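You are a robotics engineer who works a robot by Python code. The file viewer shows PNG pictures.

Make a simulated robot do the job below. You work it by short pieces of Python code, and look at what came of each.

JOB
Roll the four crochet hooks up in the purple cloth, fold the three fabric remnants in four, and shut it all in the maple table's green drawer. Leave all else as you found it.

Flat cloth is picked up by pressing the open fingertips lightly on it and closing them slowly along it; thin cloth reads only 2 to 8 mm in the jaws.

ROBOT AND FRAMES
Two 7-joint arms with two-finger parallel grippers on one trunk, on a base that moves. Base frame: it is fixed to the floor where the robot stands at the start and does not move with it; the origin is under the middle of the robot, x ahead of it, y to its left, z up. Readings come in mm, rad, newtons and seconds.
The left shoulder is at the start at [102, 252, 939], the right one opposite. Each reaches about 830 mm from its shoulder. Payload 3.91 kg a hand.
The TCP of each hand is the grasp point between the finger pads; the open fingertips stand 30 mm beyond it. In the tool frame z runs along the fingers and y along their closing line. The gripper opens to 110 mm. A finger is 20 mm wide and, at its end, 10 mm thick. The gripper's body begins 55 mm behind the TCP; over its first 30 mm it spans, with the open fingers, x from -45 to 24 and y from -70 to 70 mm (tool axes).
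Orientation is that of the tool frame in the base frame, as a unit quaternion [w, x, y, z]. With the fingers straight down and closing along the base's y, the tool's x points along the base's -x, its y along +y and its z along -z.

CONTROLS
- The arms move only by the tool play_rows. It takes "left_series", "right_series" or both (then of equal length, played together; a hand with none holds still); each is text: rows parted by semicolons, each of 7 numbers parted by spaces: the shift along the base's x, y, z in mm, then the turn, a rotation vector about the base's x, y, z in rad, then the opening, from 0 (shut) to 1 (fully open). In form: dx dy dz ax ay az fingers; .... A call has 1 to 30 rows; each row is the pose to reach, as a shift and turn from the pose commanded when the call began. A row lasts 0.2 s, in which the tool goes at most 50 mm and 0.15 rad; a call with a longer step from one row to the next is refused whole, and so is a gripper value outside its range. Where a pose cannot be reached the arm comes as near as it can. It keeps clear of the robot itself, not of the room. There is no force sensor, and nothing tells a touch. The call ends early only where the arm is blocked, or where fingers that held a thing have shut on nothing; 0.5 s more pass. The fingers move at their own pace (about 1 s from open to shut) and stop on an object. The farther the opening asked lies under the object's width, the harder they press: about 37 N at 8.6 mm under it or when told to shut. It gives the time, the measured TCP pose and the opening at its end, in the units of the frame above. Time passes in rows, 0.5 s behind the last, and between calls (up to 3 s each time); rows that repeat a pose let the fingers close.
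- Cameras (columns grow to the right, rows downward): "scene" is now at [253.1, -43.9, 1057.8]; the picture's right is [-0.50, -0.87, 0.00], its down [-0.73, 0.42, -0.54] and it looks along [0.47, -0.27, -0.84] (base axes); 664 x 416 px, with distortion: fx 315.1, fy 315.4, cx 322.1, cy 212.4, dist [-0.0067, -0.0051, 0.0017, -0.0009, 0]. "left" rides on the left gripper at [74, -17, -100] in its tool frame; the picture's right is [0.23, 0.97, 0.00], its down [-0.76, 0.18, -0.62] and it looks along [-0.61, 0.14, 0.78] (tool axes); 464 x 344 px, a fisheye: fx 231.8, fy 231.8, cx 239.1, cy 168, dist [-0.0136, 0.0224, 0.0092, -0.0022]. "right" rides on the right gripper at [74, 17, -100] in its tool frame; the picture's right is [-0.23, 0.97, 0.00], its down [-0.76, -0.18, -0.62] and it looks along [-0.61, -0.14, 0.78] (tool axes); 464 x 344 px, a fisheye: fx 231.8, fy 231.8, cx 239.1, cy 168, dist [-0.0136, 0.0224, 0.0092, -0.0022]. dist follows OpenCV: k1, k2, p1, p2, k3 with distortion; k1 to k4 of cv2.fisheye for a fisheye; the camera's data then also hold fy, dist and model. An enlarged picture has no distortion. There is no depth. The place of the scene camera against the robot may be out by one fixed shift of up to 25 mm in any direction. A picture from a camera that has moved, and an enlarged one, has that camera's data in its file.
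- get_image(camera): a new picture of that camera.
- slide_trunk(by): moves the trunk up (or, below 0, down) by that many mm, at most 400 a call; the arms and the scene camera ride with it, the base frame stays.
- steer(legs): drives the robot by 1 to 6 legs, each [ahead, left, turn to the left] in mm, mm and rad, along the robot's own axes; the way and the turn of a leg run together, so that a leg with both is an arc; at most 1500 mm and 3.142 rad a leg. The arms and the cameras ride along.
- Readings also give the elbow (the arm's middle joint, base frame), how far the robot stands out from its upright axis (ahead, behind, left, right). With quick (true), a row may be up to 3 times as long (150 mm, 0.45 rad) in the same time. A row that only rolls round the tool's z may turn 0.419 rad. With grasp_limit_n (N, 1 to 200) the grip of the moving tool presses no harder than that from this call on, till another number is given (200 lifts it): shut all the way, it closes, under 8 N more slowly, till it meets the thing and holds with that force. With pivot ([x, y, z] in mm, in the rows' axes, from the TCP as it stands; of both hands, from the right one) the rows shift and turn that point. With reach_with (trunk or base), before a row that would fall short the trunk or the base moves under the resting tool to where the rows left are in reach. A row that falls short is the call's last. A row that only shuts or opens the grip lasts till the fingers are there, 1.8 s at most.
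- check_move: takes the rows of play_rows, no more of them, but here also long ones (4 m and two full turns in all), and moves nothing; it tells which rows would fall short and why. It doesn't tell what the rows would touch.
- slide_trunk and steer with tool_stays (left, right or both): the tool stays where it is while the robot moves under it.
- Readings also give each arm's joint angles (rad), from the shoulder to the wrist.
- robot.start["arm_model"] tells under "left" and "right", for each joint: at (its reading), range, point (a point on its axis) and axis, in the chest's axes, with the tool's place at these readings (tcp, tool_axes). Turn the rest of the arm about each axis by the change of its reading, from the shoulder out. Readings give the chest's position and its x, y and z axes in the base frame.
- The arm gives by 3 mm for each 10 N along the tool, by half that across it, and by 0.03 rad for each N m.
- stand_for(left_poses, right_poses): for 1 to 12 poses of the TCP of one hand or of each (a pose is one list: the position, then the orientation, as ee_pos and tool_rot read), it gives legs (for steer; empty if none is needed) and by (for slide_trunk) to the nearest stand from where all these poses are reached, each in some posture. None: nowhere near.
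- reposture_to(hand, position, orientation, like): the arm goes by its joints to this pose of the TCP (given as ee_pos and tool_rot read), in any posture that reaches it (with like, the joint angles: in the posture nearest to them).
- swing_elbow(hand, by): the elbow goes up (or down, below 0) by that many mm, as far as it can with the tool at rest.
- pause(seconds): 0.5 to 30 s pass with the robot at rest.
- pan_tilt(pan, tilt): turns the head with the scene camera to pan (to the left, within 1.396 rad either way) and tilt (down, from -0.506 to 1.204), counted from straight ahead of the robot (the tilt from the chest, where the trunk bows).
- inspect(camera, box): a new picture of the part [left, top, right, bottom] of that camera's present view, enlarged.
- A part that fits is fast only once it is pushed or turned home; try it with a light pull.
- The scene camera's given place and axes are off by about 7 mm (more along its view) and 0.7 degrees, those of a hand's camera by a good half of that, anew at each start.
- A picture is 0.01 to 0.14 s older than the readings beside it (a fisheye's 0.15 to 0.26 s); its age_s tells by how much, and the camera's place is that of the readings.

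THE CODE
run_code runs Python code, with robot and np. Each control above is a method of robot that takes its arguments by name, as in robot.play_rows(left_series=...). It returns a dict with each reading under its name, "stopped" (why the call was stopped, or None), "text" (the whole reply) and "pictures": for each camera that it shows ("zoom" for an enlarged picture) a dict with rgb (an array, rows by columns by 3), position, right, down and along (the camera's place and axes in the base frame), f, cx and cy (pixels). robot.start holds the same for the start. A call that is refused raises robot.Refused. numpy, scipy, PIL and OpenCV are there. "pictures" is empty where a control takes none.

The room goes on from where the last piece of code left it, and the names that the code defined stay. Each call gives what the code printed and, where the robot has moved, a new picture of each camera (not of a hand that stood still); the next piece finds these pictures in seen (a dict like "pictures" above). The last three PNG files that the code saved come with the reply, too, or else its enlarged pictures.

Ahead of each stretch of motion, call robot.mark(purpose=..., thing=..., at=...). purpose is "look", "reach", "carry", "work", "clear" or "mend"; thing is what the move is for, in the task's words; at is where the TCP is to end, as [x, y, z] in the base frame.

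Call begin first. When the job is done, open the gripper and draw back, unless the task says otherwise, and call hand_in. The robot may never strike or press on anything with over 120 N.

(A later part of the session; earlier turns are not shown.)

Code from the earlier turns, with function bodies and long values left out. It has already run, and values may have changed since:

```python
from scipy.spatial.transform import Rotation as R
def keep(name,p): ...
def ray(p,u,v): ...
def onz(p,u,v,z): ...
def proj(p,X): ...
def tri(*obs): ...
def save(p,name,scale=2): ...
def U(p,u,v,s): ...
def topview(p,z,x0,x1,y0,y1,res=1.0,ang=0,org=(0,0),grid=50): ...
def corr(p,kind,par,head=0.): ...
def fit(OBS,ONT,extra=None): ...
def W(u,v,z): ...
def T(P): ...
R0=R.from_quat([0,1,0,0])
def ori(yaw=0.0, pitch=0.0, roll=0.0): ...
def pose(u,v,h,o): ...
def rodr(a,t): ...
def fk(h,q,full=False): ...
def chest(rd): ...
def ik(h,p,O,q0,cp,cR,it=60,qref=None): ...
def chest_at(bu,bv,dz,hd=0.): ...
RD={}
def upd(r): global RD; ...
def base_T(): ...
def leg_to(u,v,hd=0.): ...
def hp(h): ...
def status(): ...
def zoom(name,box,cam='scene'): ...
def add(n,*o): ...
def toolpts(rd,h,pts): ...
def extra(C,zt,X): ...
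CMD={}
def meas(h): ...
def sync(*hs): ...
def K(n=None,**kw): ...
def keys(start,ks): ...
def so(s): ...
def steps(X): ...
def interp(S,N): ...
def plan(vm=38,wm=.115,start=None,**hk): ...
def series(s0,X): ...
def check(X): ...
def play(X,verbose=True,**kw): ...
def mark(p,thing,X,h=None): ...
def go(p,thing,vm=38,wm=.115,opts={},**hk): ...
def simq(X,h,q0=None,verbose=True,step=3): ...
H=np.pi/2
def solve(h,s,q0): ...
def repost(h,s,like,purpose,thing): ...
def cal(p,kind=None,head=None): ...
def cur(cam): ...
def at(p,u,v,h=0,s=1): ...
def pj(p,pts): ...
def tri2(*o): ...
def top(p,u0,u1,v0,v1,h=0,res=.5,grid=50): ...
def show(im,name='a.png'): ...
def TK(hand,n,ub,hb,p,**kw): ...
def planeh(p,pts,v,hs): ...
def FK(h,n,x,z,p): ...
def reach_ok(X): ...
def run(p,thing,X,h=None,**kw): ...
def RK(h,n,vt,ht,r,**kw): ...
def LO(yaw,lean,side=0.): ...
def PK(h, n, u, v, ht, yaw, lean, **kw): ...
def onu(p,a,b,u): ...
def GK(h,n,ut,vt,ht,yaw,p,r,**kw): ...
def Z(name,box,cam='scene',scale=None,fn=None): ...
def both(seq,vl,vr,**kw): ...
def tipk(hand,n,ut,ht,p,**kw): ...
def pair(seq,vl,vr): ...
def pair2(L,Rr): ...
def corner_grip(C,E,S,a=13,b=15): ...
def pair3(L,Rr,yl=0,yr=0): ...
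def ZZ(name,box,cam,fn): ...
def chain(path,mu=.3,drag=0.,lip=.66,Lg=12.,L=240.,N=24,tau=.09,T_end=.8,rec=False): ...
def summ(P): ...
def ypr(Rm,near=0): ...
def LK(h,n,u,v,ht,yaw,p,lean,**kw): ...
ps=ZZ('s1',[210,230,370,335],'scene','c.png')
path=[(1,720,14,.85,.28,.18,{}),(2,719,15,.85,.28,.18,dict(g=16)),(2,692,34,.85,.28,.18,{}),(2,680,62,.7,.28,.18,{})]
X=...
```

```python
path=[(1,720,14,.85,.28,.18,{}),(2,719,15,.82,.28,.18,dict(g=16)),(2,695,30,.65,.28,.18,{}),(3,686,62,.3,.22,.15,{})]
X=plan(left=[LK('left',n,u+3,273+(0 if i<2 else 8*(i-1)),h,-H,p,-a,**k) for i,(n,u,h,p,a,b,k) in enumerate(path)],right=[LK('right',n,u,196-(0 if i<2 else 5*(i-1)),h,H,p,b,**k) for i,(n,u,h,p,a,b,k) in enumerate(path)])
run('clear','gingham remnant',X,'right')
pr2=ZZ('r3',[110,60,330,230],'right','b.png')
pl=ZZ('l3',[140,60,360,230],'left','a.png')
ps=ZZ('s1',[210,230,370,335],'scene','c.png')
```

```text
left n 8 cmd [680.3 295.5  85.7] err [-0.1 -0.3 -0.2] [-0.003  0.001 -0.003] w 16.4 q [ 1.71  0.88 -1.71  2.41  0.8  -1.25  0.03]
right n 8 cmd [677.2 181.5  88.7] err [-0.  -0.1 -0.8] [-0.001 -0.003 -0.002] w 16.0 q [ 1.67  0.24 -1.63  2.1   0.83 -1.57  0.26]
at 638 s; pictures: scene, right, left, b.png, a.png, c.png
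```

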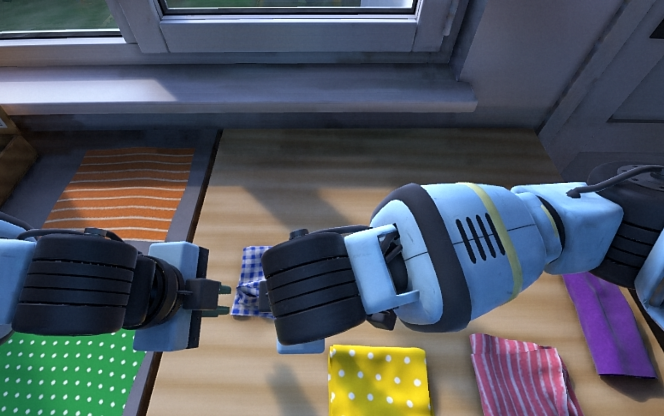

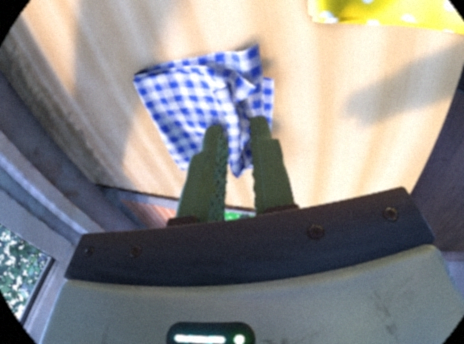

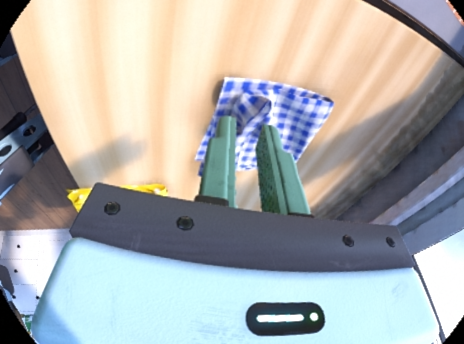

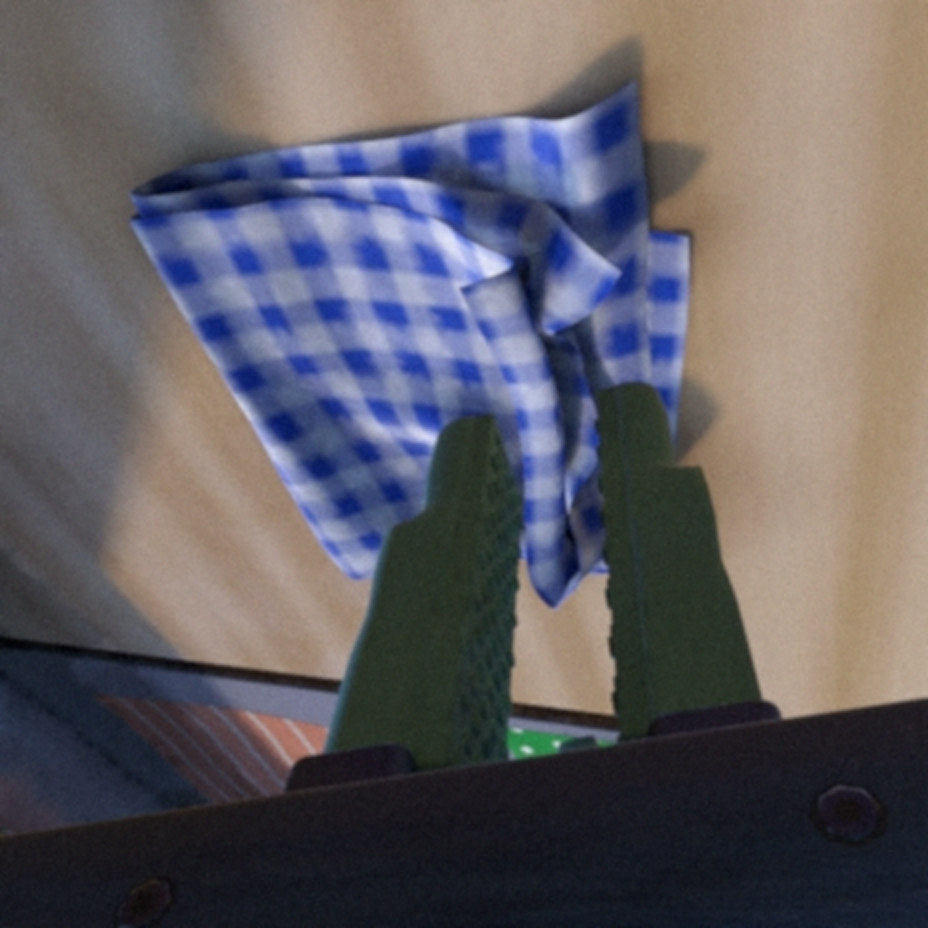

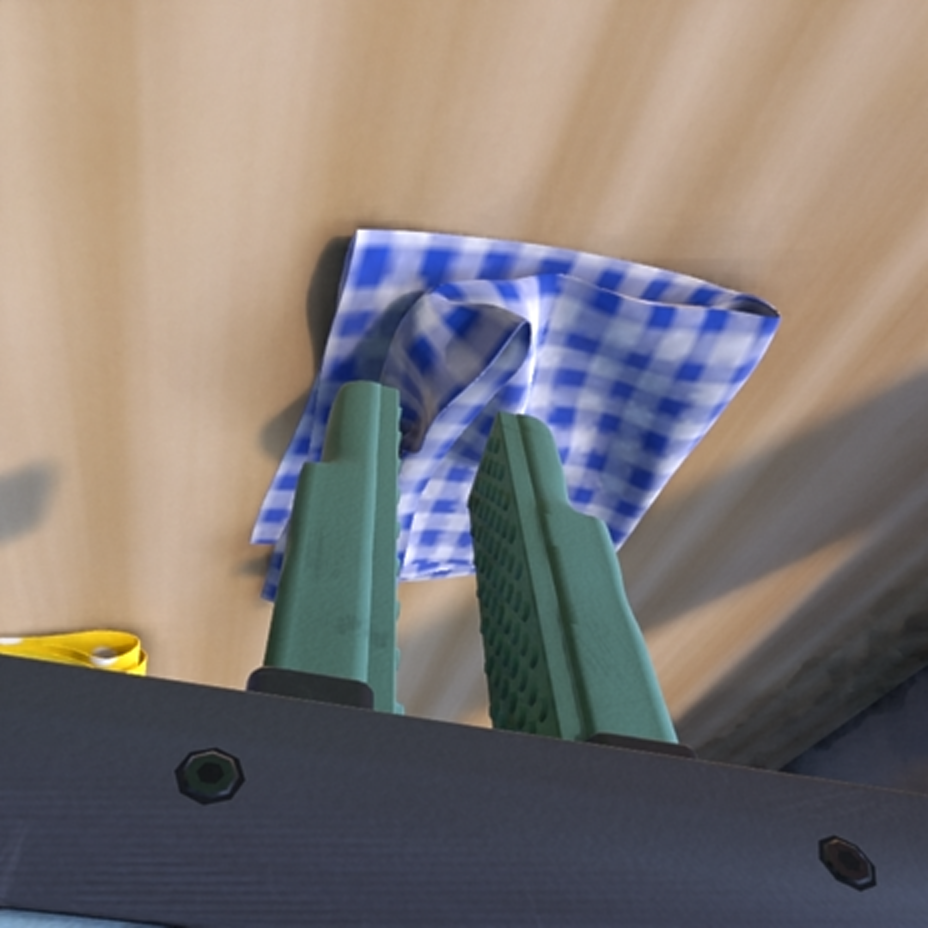

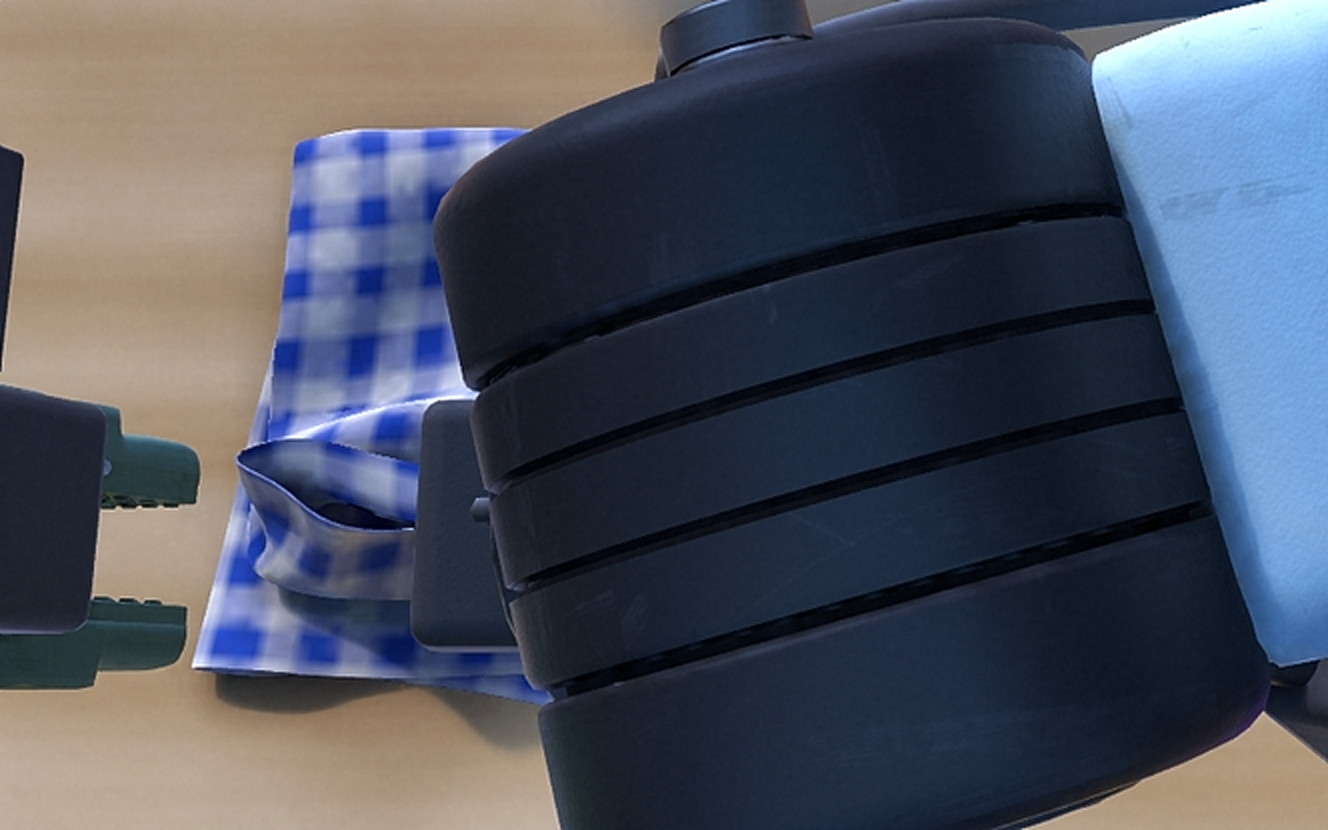

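```python
def brush(h,v,yaw,lean,u0,z):
    return [LK(h,3,u0-25,v,62,yaw,0,lean,g=13),LK(h,2,u0-2,v,36,yaw,-.1,lean),LK(h,2,u0,v,z,yaw,-.12,lean),K(1),
            LK(h,3,u0-15,v,z+.3,yaw,-.07,lean,g=43),LK(h,3,u0-31,v,z+.3,yaw,-.04,lean,g=75),LK(h,1,u0-31,v,z-2.2,yaw,0,lean),K(1),LK(h,2,u0-31,v,34,yaw,0,lean)]
X=plan(left=brush('left',272,-H,-.2,775,3.4),right=brush('right',185,H,.12,772,3.0))
run('work','gingham remnant',X,'right')
pr2=ZZ('r3',[110,20,390,230],'right','b.png')
pl=ZZ('l3',[100,20,380,230],'left','a.png')
ps=ZZ('s1',[210,230,370,335],'scene','c.png')
```

```text
left n 18 cmd [744.  278.   59.1] err [-0.4 -0.2 -0.6] [-0.001 -0.003 -0.002] w 74.8 q [ 1.76  0.71 -1.66  1.98  1.29 -1.2  -0.28]
right n 18 cmd [741.  181.4  62.2] err [-0.2  0.1  0.5] [-0.003 -0.002  0.004] w 74.8 q [ 1.66  0.22 -1.53  1.71  1.18 -1.45 -0.09]
at 642 s; pictures: scene, right, left, b.png, a.png, c.png
```

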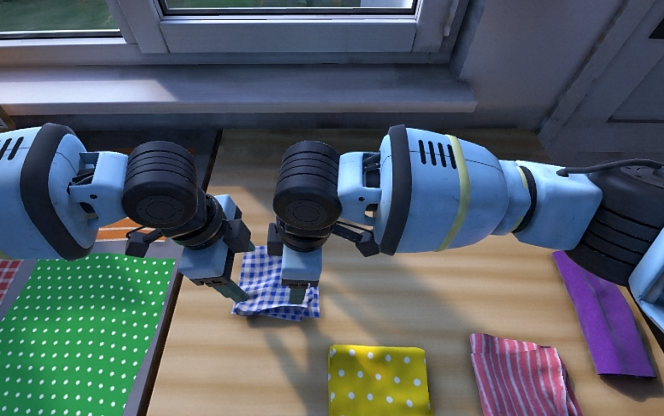

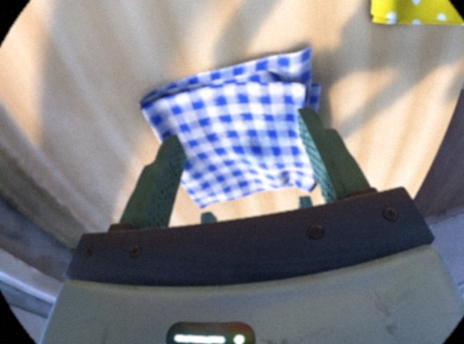

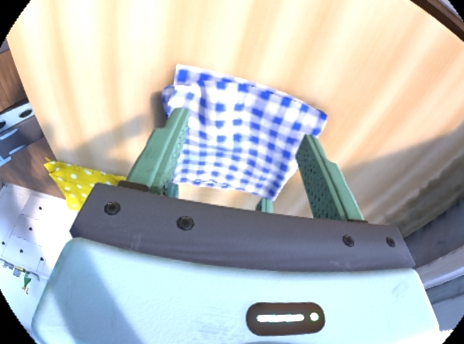

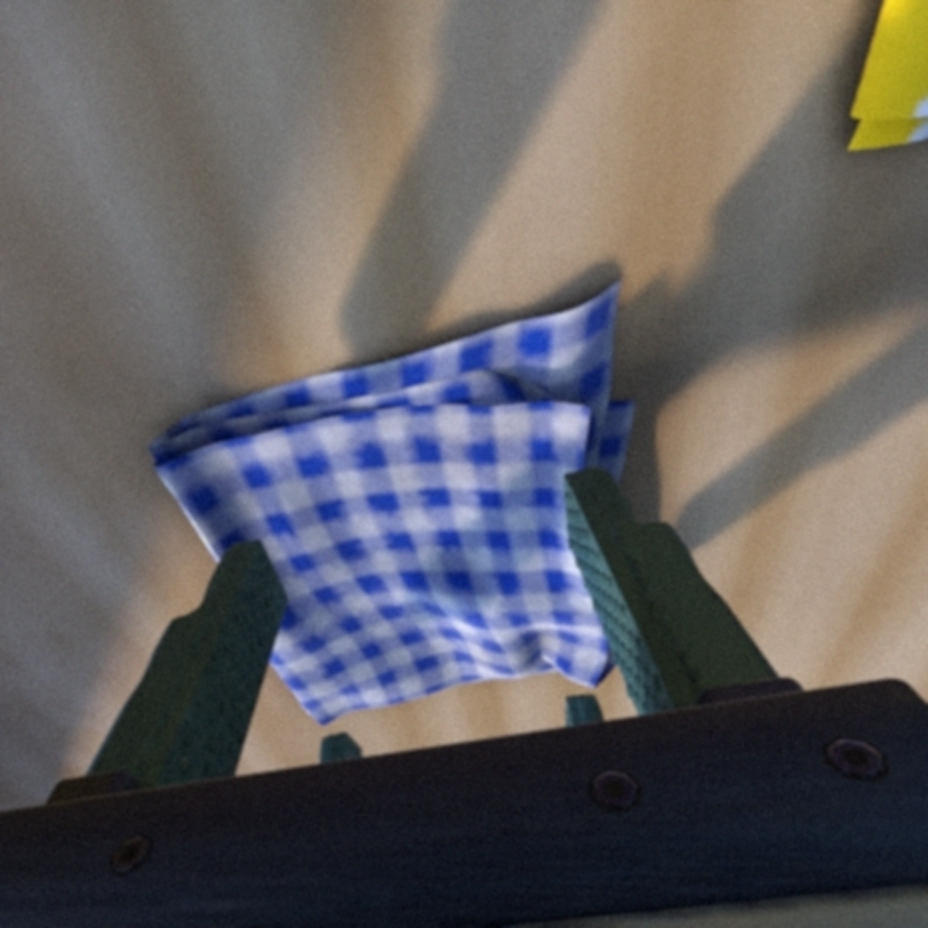

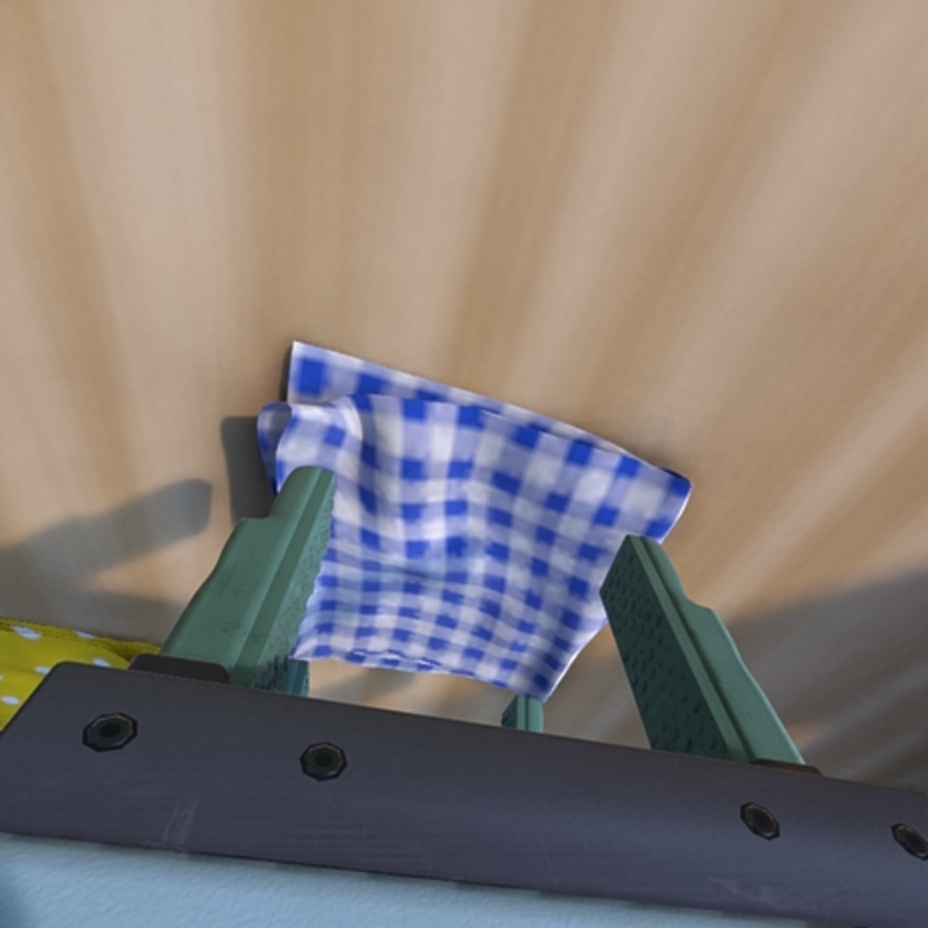

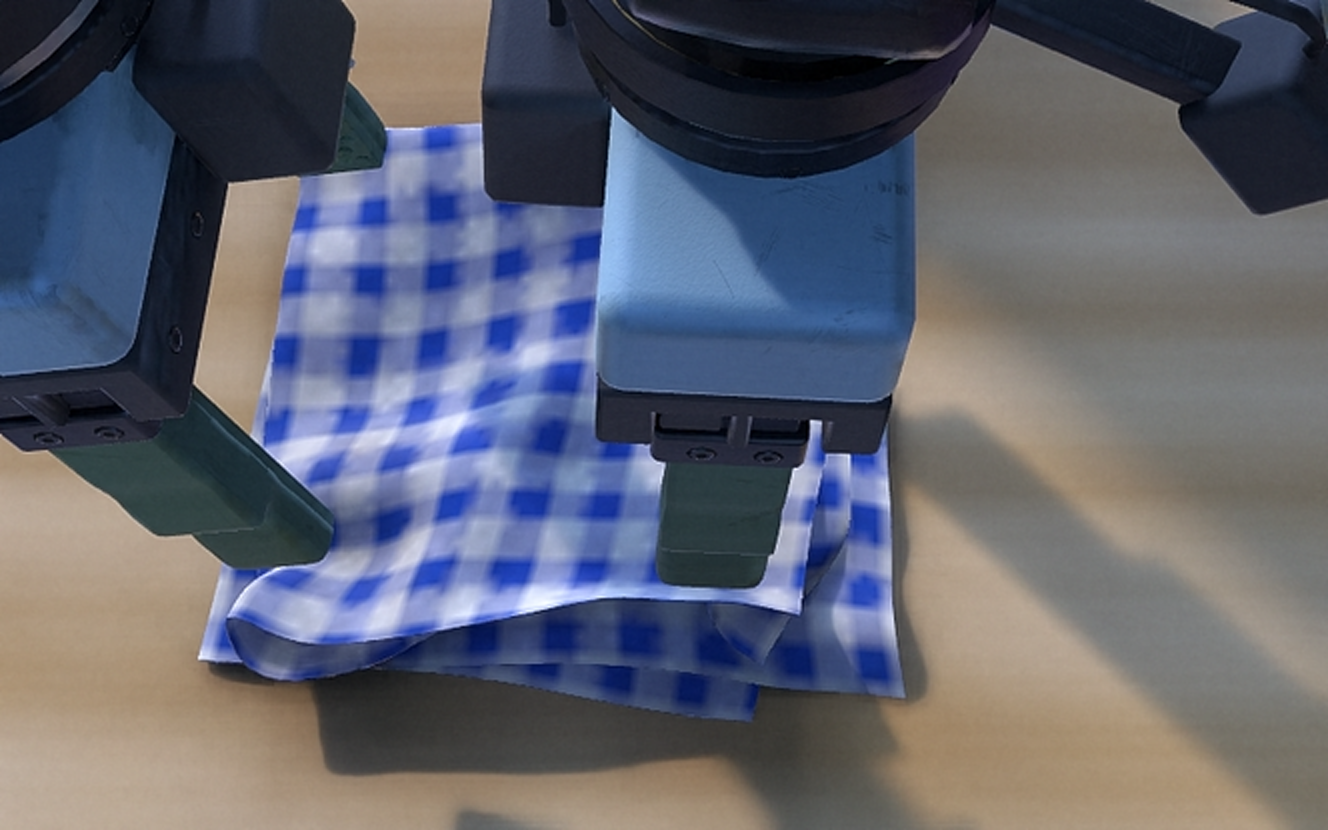

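```python
print([at(ps,x/2,y/2,h) for x,y,h in [(200,659,5),(905,697,3),(752,720,1),(803,612,10),(765,660,6)]])
L=[K(2,v=275,h=60,g=56),K(4,u=760,v=228,h=50,roll=0,pitch=0,g=44),K(2,h=24.2),K(1),K(3,u=735,v=231),K(5,u=640,v=235)]
Rr=[K(2,v=140,h=75),K(4,u=700,v=20,h=110,roll=0),K(2,u=670,v=-30,h=125),K(1),K(3,u=640,v=-70),K(5)]
X=plan(left=L,right=Rr)
run('carry','gingham remnant',X,'left')
pl=ZZ('l3',[80,20,400,230],'left','a.png')
ps=ZZ('s1',[170,280,380,415],'scene','c.png')
```

```text
[array([687.5, 287.3,   5. ]), array([680.2, 147.3,   3. ]), array([676.4, 177.5,   1. ]), array([694.8, 167.5,  10. ]), array([686.6, 175. ,   6. ])]
left n 17 cmd [640.  235.   24.2] err [ 1.6 -0.5  2.9] [-0.001  0.009 -0.004] w 42.4 q [ 1.7   0.5  -1.8   2.16  1.06 -1.43  0.16]
right n 17 cmd [640. -70. 125.] err [0.2 0.3 0.2] [-0.002 -0.002  0.001] w 74.8 q [ 1.72  1.03 -1.51  2.46  1.28 -1.56 -0.14]
at 646 s; pictures: scene, right, left, a.png, c.png
```

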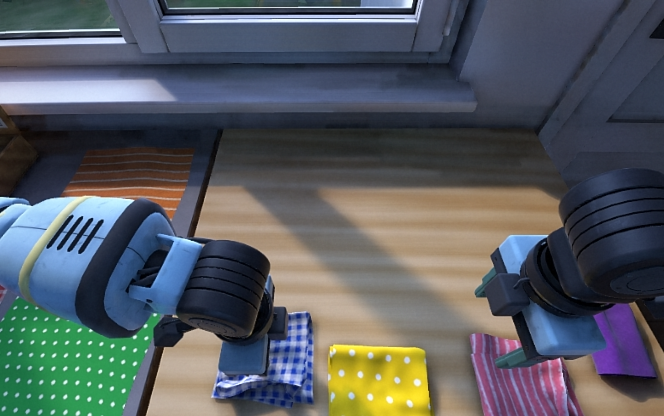

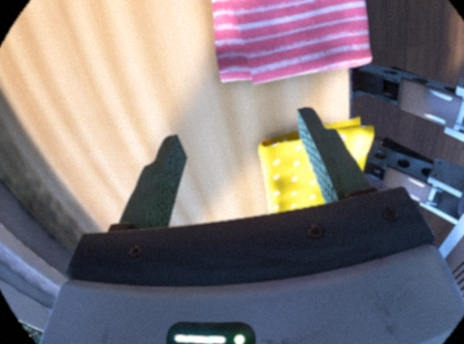

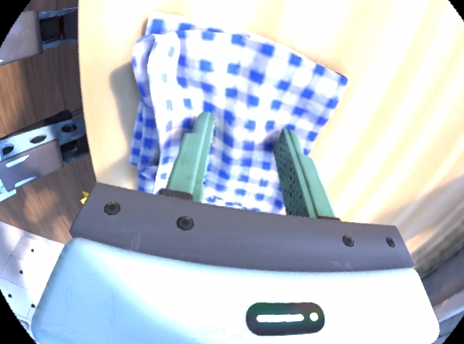

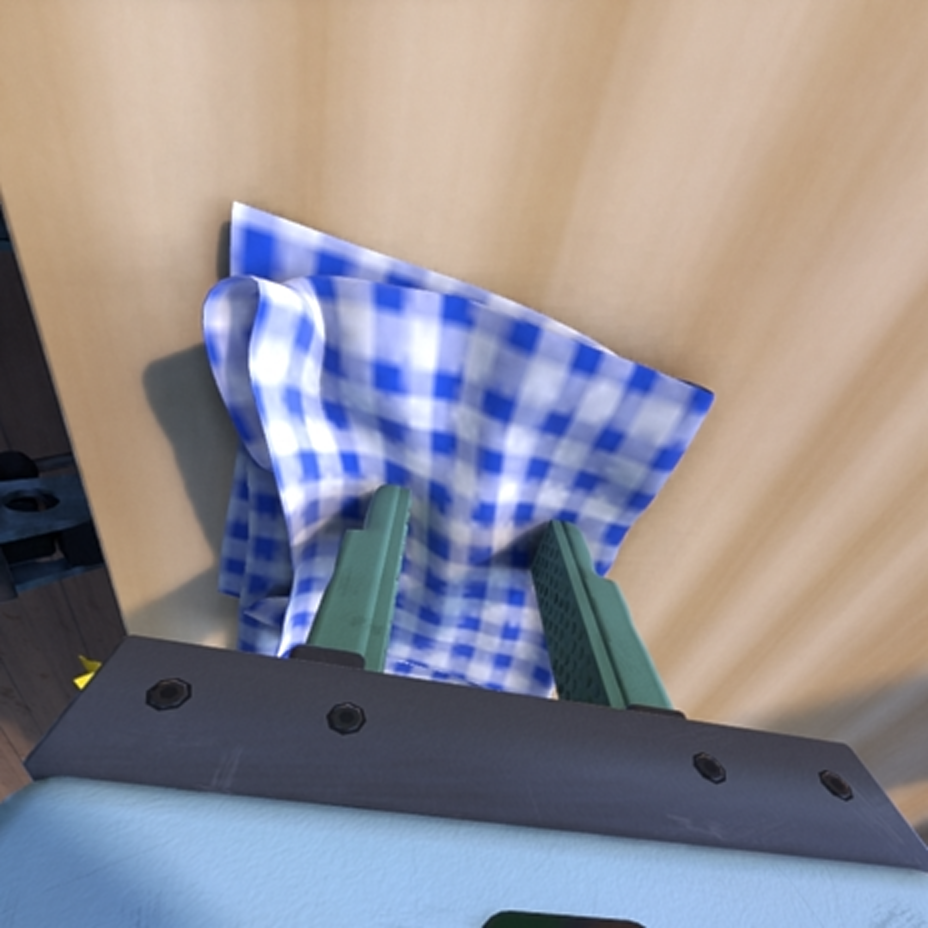

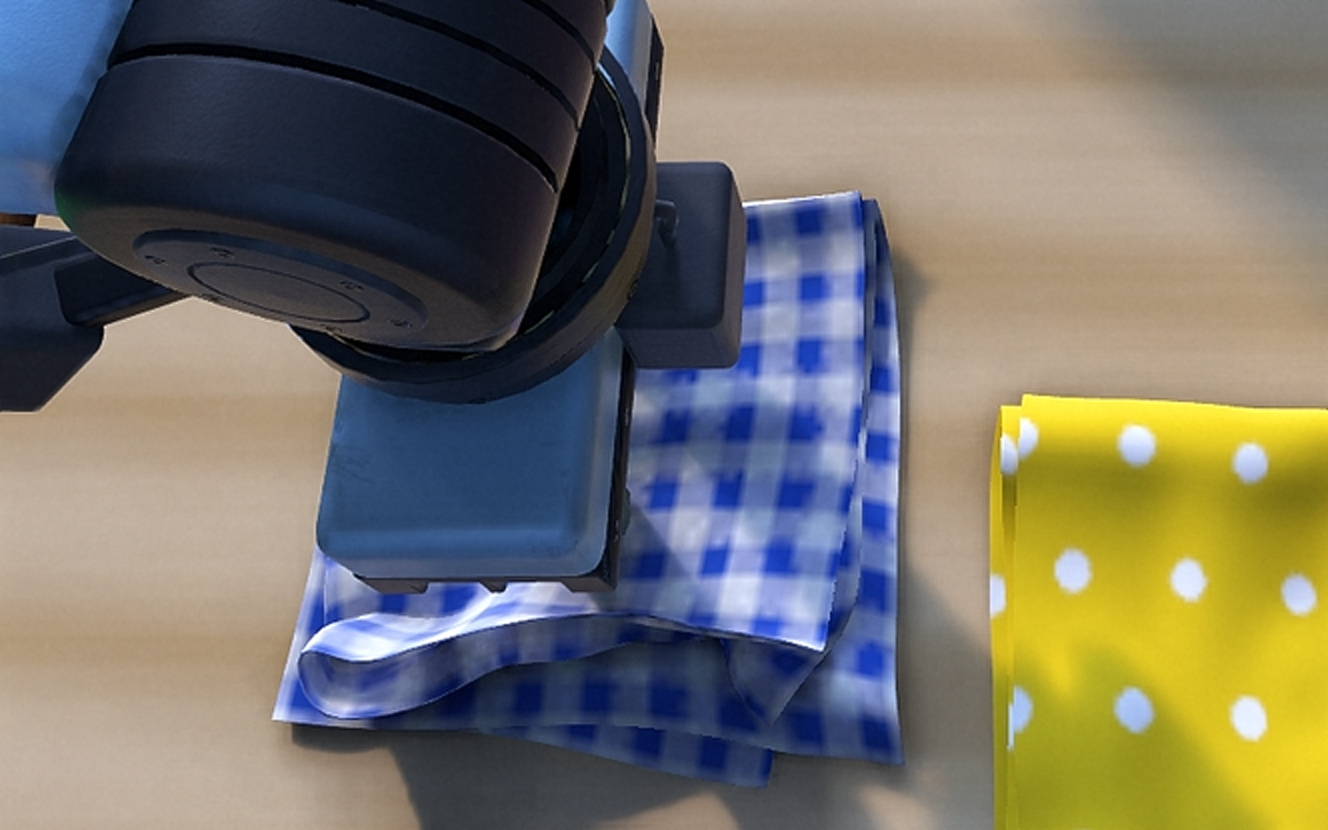

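```python
X=plan(left=[K(4,u=573,v=235),K(1),K(2,h=58)])
run('carry','gingham remnant',X,'left')
pl=ZZ('l3',[80,20,400,230],'left','a.png')
```

```text
left n 7 cmd [573. 235.  58.] err [-0.5  0.5 -0.4] [-0.001  0.001 -0.006] w 42.2 q [ 1.68  0.48 -1.81  2.39  1.03 -1.54  0.39]
at 648 s; pictures: scene, left, a.png
```

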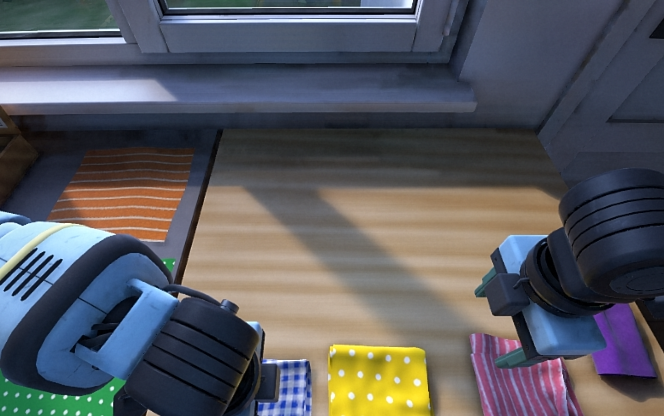

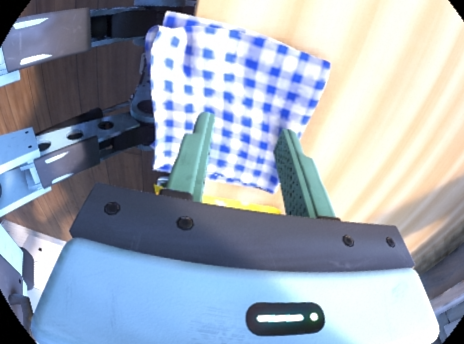

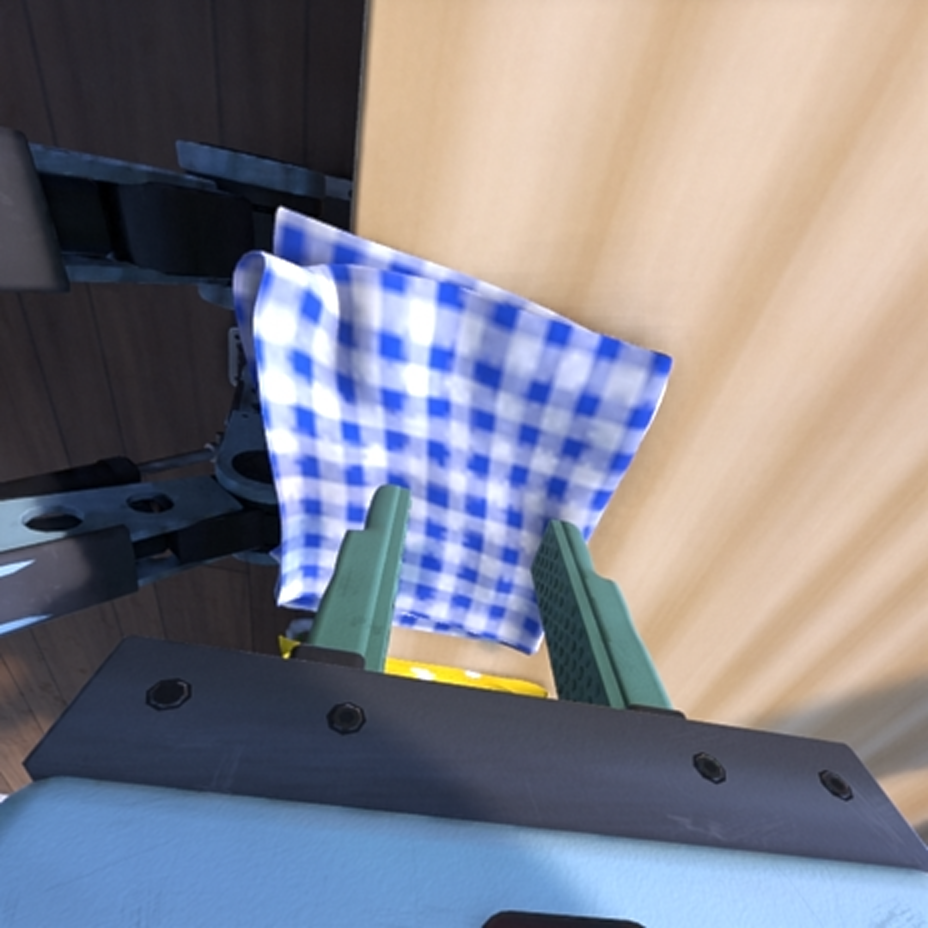

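```python
def emu(h,ks,B,Bv,vb=True):
    bx,by=T(np.r_[RD['robot x, y, heading'][:2],0])[:2]
    S,_=keys(CMD[h],ks);S=S[1:].copy();S[:,0]+=bx-B;S[:,1]+=by-Bv
    t=robot.check_move(**{h+'_series':series(CMD[h],S)})['text']
    ok='every row is in reach' in t and 'short' not in t
    return 'ok' if ok else t[:230]
for B,Bv in ((40,0),(40,60),(0,0),(60,-30)):
    for pe in (1.15,.7,.3):
        ks=[K(u=400,v=-10,h=-20,yaw=H,pitch=1.0,roll=0,g=40),K(u=440,h=-66,pitch=1.15),K(u=481,h=-82)]+[K(u=481-d,pitch=1.15+(pe-1.15)*max(0,(d-60))/240) for d in (60,120,180,240,270,300)]
        print(B,Bv,pe,emu('right',ks,B,Bv))
    print('roll',emu('right',[K(u=600,v=-295,h=80,yaw=0,pitch=0,roll=0),K(u=686,h=60),K(h=30)],B,Bv))
```

```text
40 0 1.15 right hand would fall short: row 9 (row 9: the arm would meet the robot's body; short by 20.0 mm and 0.0 rad; no clear posture reaches the last pose from here; it does with the base -71.0 mm ahead and 71.0 to the left; with reach_
40 0 0.7 right hand would fall short: row 9 (row 9: the arm would meet the robot's body; short by 27.0 mm and 0.052 rad; the last pose is in reach with the trunk moved by 50.0 mm; with reach_with the robot looks for a place from which the 
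40 0 0.3 ok
roll ok
40 60 1.15 right hand would fall short: row 9 (row 9: the arm would meet the robot's body; short by 20.0 mm and 0.0 rad; no clear posture reaches the last pose from here; it does with the base 0.0 mm ahead and 100.0 to the left; it does with
40 60 0.7 right hand would fall short: row 9 (row 9: the arm would meet the robot's body; short by 27.0 mm and 0.052 rad; the last pose is in reach with the trunk moved by 50.0 mm; with reach_with the robot looks for a place from which the 
40 60 0.3 ok
roll ok
0 0 1.15 ok
0 0 0.7 ok
0 0 0.3 ok
roll ok
60 -30 1.15 right hand would fall short: row 9 (row 9: the arm would meet the robot's body; short by 30.0 mm and 0.0 rad; no clear posture reaches the last pose from here; it does with the base -71.0 mm ahead and 71.0 to the left; with reach_
60 -30 0.7 right hand would fall short: row 8, 9 (row 8: the arm would meet the robot's body; short by 20.0 mm and 0.035 rad; no clear posture reaches the last pose from here; it does with the base -71.0 mm ahead and 71.0 to the left; it doe
60 -30 0.3 ok
roll ok
at 648 s; pictures: scene
```

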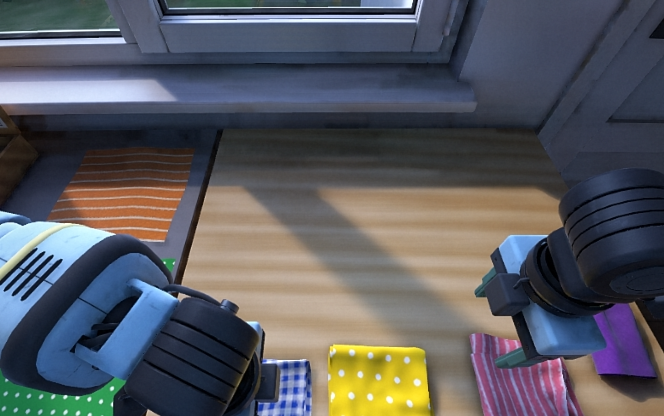

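```python
robot.mark(purpose='reach',thing='green drawer handle',at=[round(float(x),1) for x in W(481,-10,640)])
r=upd(robot.steer(legs=[leg_to(5,0)]));sync()
status()
```

```text
t 650.3 stopped None base [7.872 2.204 0.   ] chest [52.0, -21.2, 1124.7] out [430.0, 300.0, 450.0, 590.0]
left [266.7  85.3  58.7] yaw,pitch,roll [-1.571  0.002  0.003] w 42.2 q [1.684, 0.471, -1.808, 2.381, 1.037, -1.552, 0.387] elb [360. 380. 992.]
right [ 333.7 -220.   125.6] yaw,pitch,roll [1.568 0.002 0.003] w 74.8 q [1.721, 1.03, -1.506, 2.457, 1.274, -1.559, -0.145] elb [ 263. -519. 1049.]
at 650 s; pictures: scene, right, left
```

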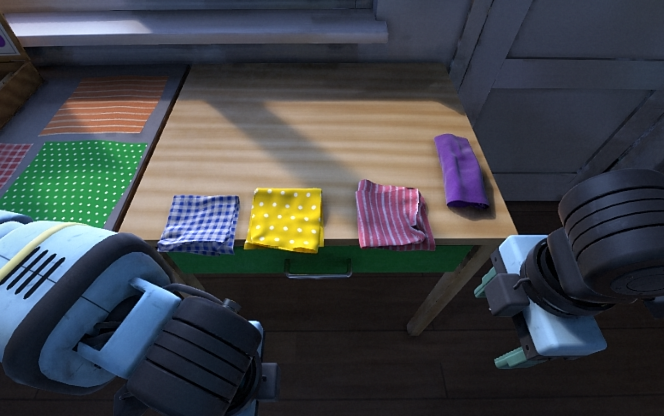

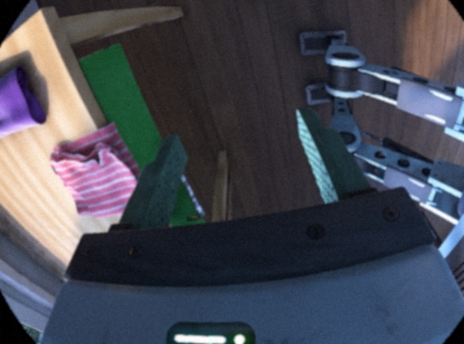

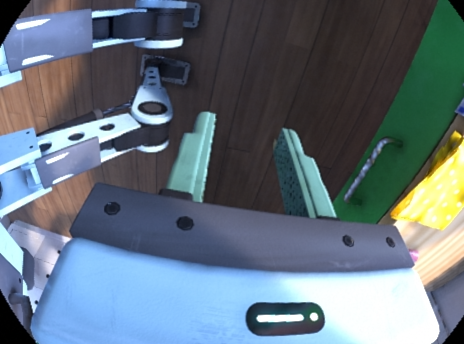

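```python
ps=ZZ('s1',[150,160,340,290],'scene','a.png')
ps2=ZZ('s2',[330,120,520,260],'scene','b.png')
pl=ZZ('l3',[310,100,460,250],'left','c.png')
```

```text
at 650 s; pictures: a.png, b.png, c.png
```

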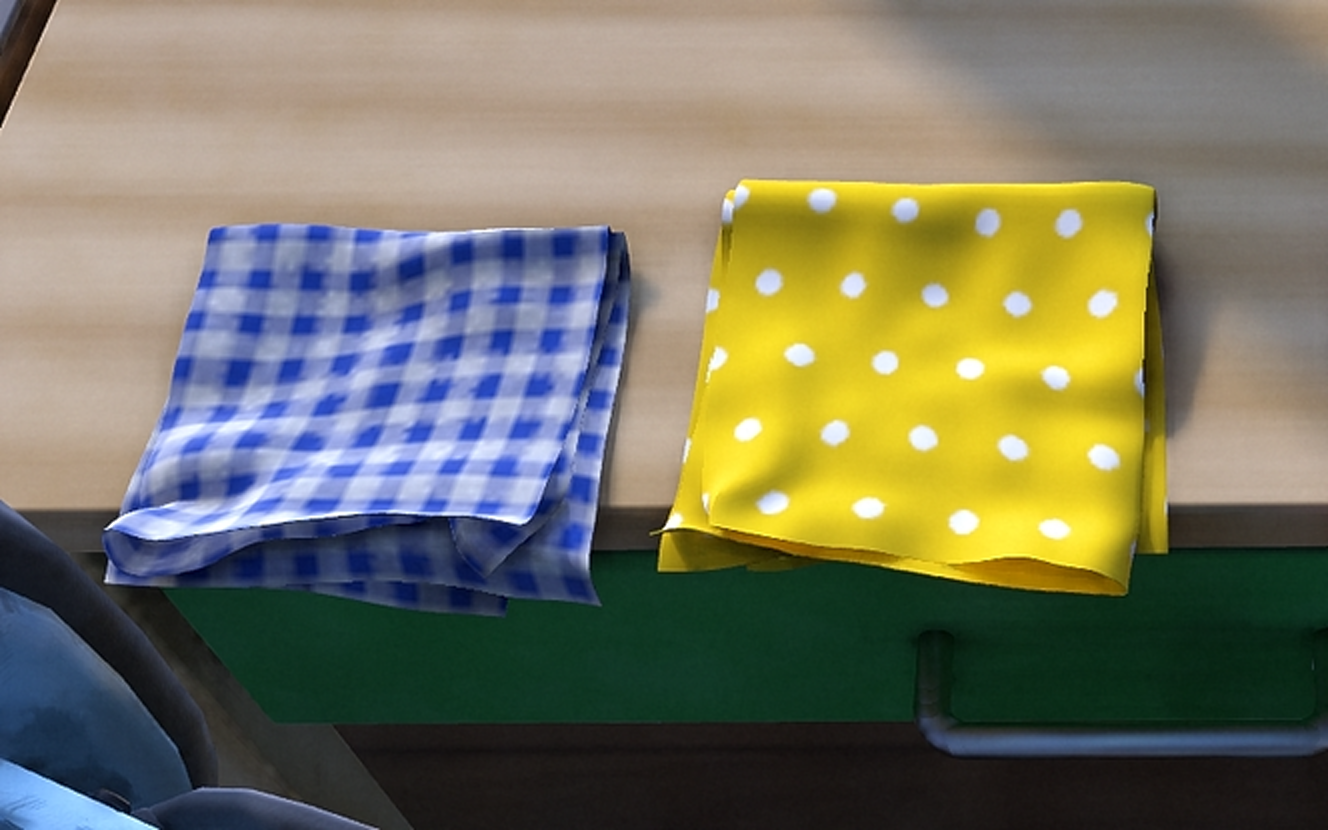

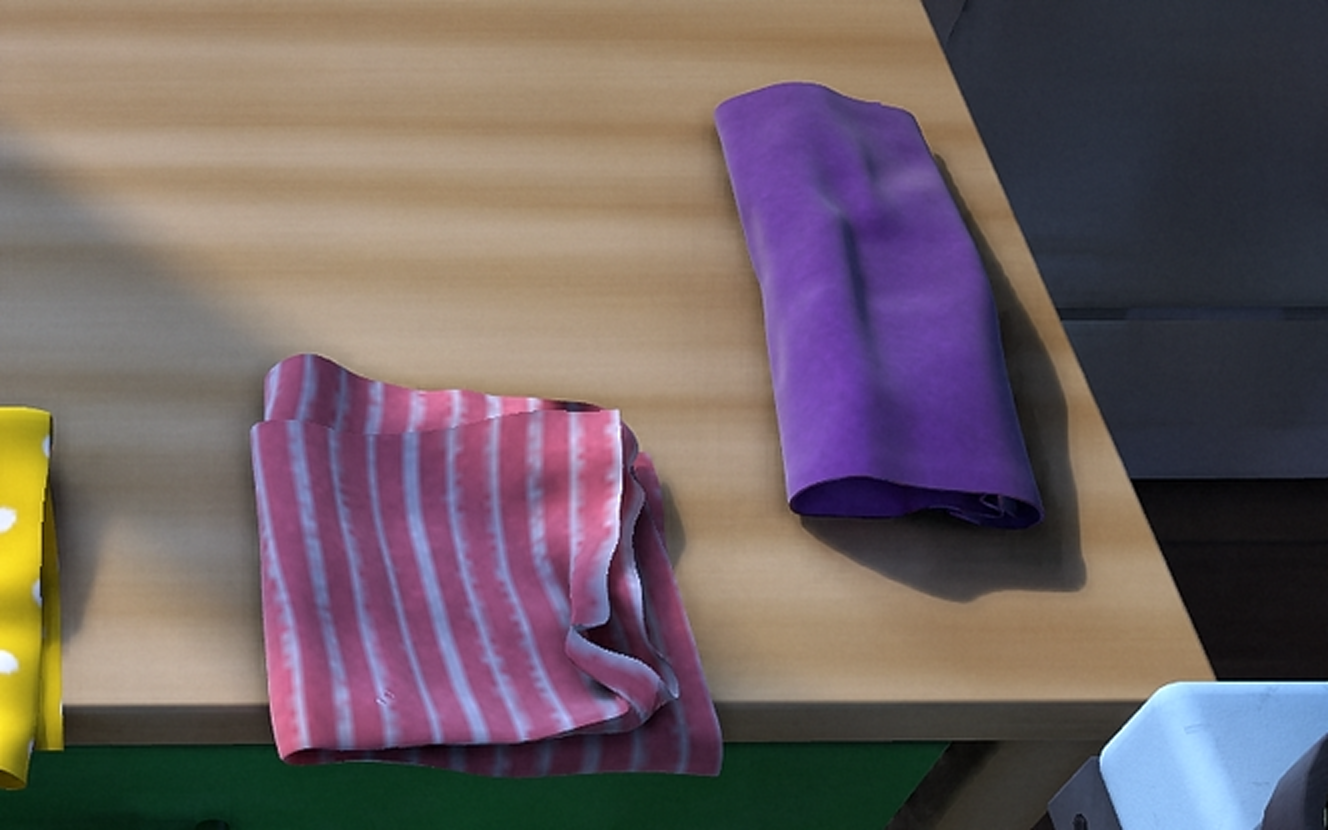

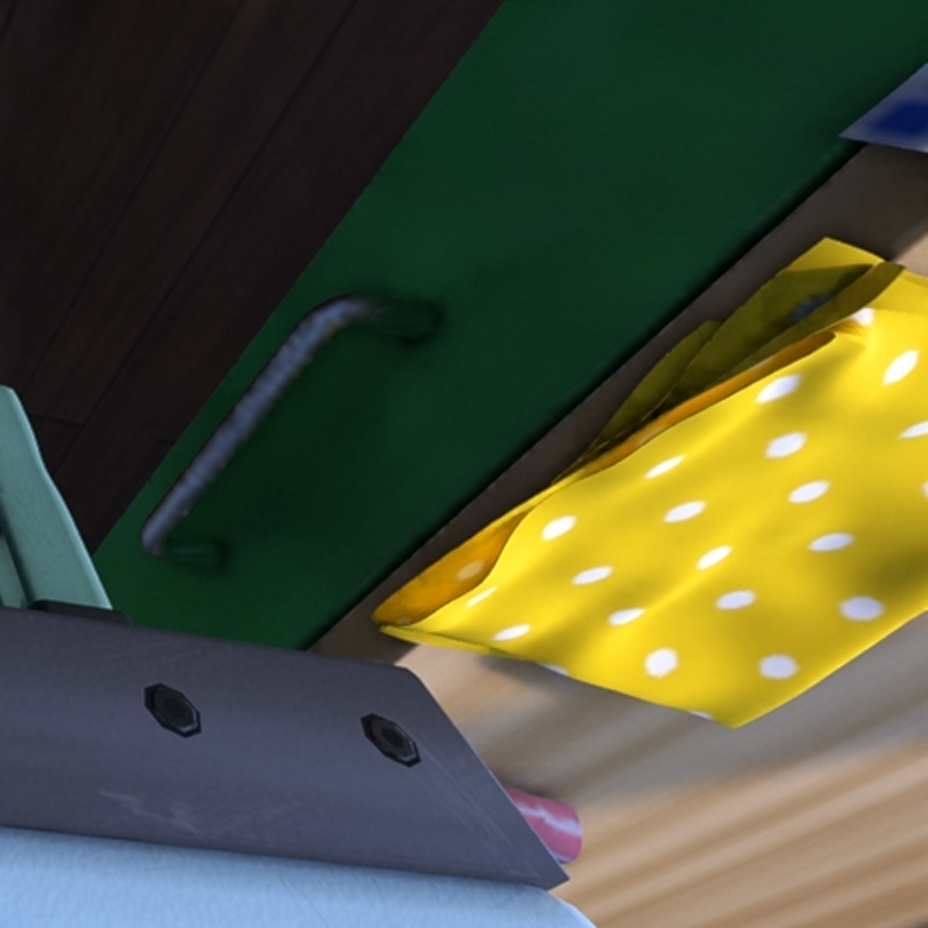

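```python
print(tri2((ps,935/2,642/2),(pl,425/2,320/2)))
print(tri2((ps,942/2,737/2),(pl,335/2,312/2)))
def atu(p,x,y,u0):
    a=at(p,x,y,0);b=at(p,x,y,-100);t=(u0-a[0])/(b[0]-a[0]);return (a+t*(b-a)).round(1)
print('edge',at(ps,640/2,508/2,0),at(ps2,900/2,703/2,0))
print('post',atu(ps,935/2,642/2,525),'bar',atu(ps,1130/2,741/2,490),at(ps,1130/2,741/2,-86))
```

```text
(array([522.4,  66. , -92.4]), array([1.6, 1.6]))
(array([488.7,  61.7, -92.2]), array([1.7, 1.7]))
edge [519.8 143.6  -0. ] [ 520. -270.   -0.]
post [525.   67.6 -94.9] bar [490.    3.3 -95.4] [485.7   3.2 -86. ]
at 650 s; pictures: none, as the robot has not moved
```

```python
Rr=[K(5,u=365,v=-120,h=50,pitch=.5,g=50),K(6,u=415,v=-12,h=-55,pitch=1.15,g=42),K(2,u=432,v=-6,h=-68,pitch=1.2)]
L=[K(5,u=320,v=180,h=70,pitch=.25),K(6,u=385,v=225,h=75,pitch=.6),K(2)]
X=plan(right=Rr,left=L)
run('reach','green drawer handle',X,'right',grasp_limit_n=200)
pr=ZZ('r3',[130,30,350,230],'right','a.png')
```

```text
CHECK: left hand would fall short: row 6, 7 (row 6: joint 4 at its end (1 is at the shoulder); short by 16.0 mm and 0.07 rad; another posture of the arm reaches the last pose; with reach_with the robot looks for a place from which the rows are in reach)
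Traceback (most recent call last):
  File "code269", line 4, in <module>
    run('reach','green drawer handle',X,'right',grasp_limit_n=200)
    ~~~^^^^^^^^^^^^^^^^^^^^^^^^^^^^^^^^^^^^^^^^^^^^^^^^^^^^^^^^^^^
  File "code64", line 11, in run
    if not reach_ok(X): raise SystemExit('not played')
                        ^^^^^^^^^^^^^^^^^^^^^^^^^^^^^^
SystemExit: not played
at 650 s; pictures: scene
```

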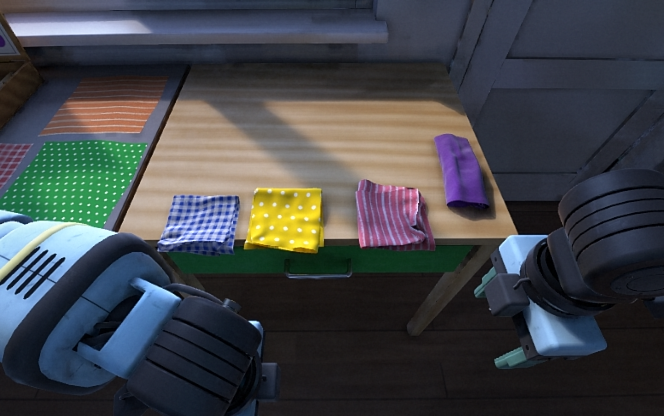

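```python
L=[K(5,u=375,v=175,h=66,pitch=.1),K(6,u=435,v=225,h=66,pitch=.55),K(2,u=440,pitch=.65)]
X=plan(right=Rr,left=L)
run('reach','green drawer handle',X,'right',grasp_limit_n=200)
pr=ZZ('r3',[130,30,350,230],'right','a.png')
```

```text
right n 13 cmd [432.  -6. -68.] err [ 3.   1.4 -0.3] [ 0.004 -0.003  0.006] w 42.8 q [ 1.3   0.15 -2.04  1.57 -0.42 -1.62  0.5 ]
left n 13 cmd [440. 225.  66.] err [ 2.   1.6 -0.6] [-0.002 -0.003 -0.006] w 42.2 q [ 1.7   0.98 -1.84  2.33  0.34 -1.3   0.06]
at 653 s; pictures: scene, right, left, a.png
```

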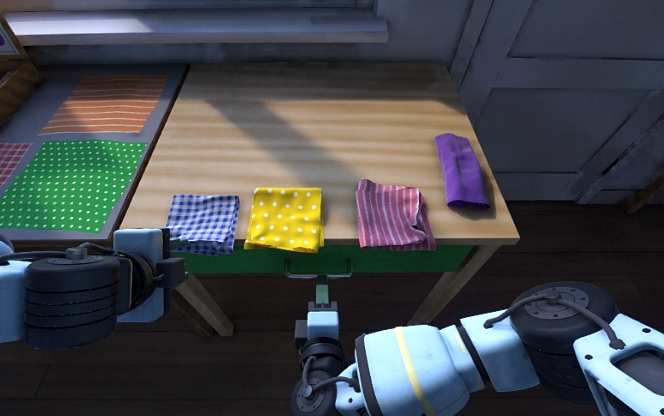

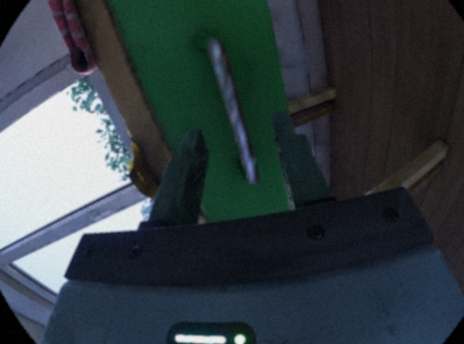

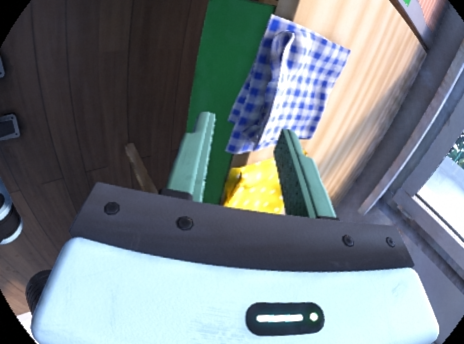

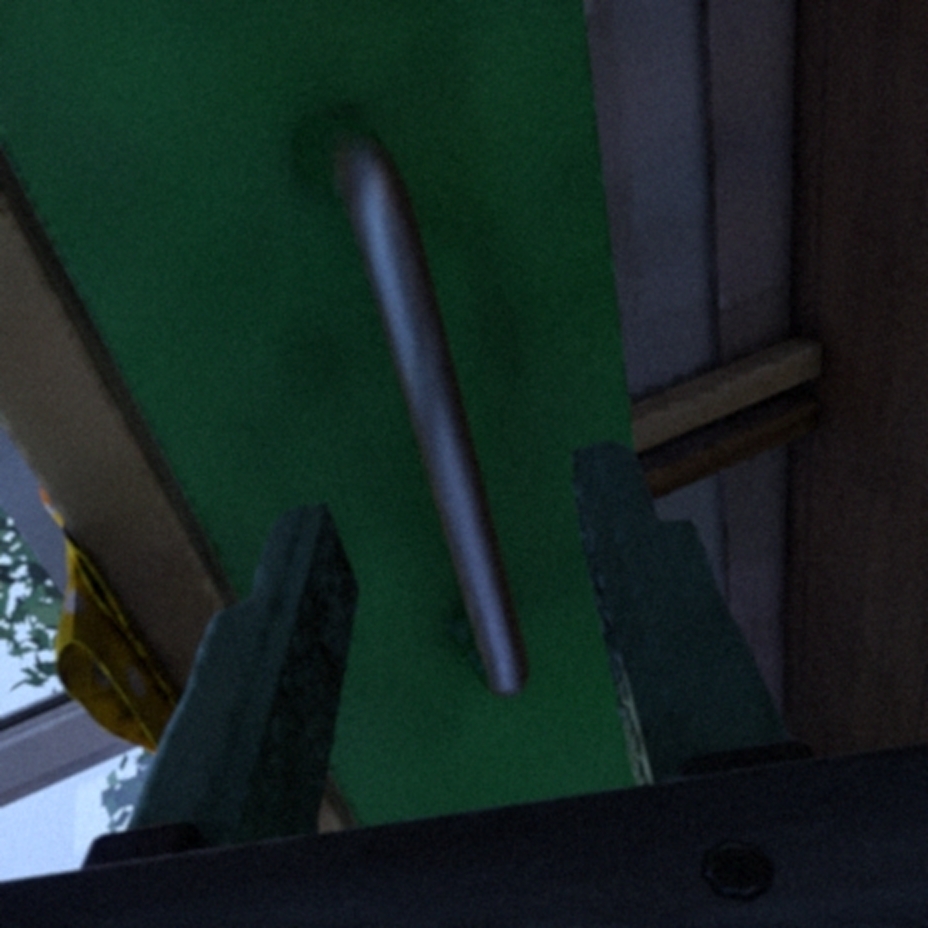

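```python
for h in CMD: CMD[h][:2]+=(meas(h)-CMD[h])[:2]
ps=ZZ('s1',[270,245,370,310],'scene','b.png')
for x,y in [(365,185),(437,430),(507,680)]: print([atu(pr,x/2,y/2,u0) for u0 in (484,490,496)])
print('gap',[atu(pr,x/2,y/2,524) for x,y in [(0,150),(230,595)]],[atu(pr,x/2,y/2,524) for x,y in [(585,0),(632,400)]])
```

```text
[array([484. , -56.8, -84.3]), array([490. , -56.1, -85.7]), array([496. , -55.3, -87.2])]
[array([484. , -13.6, -84.8]), array([490. , -11.1, -86.3]), array([496. ,  -8.5, -87.8])]
[array([484. ,  53.3, -84.8]), array([490. ,  58.6, -86.3]), array([496. ,  64. , -87.8])]
gap [array([524. , -75.3, -31.8]), array([524. ,  23.6, -31.1])] [array([ 524. ,  -70. , -148.8]), array([ 524. ,   16.2, -149.1])]
at 653 s; pictures: b.png
```

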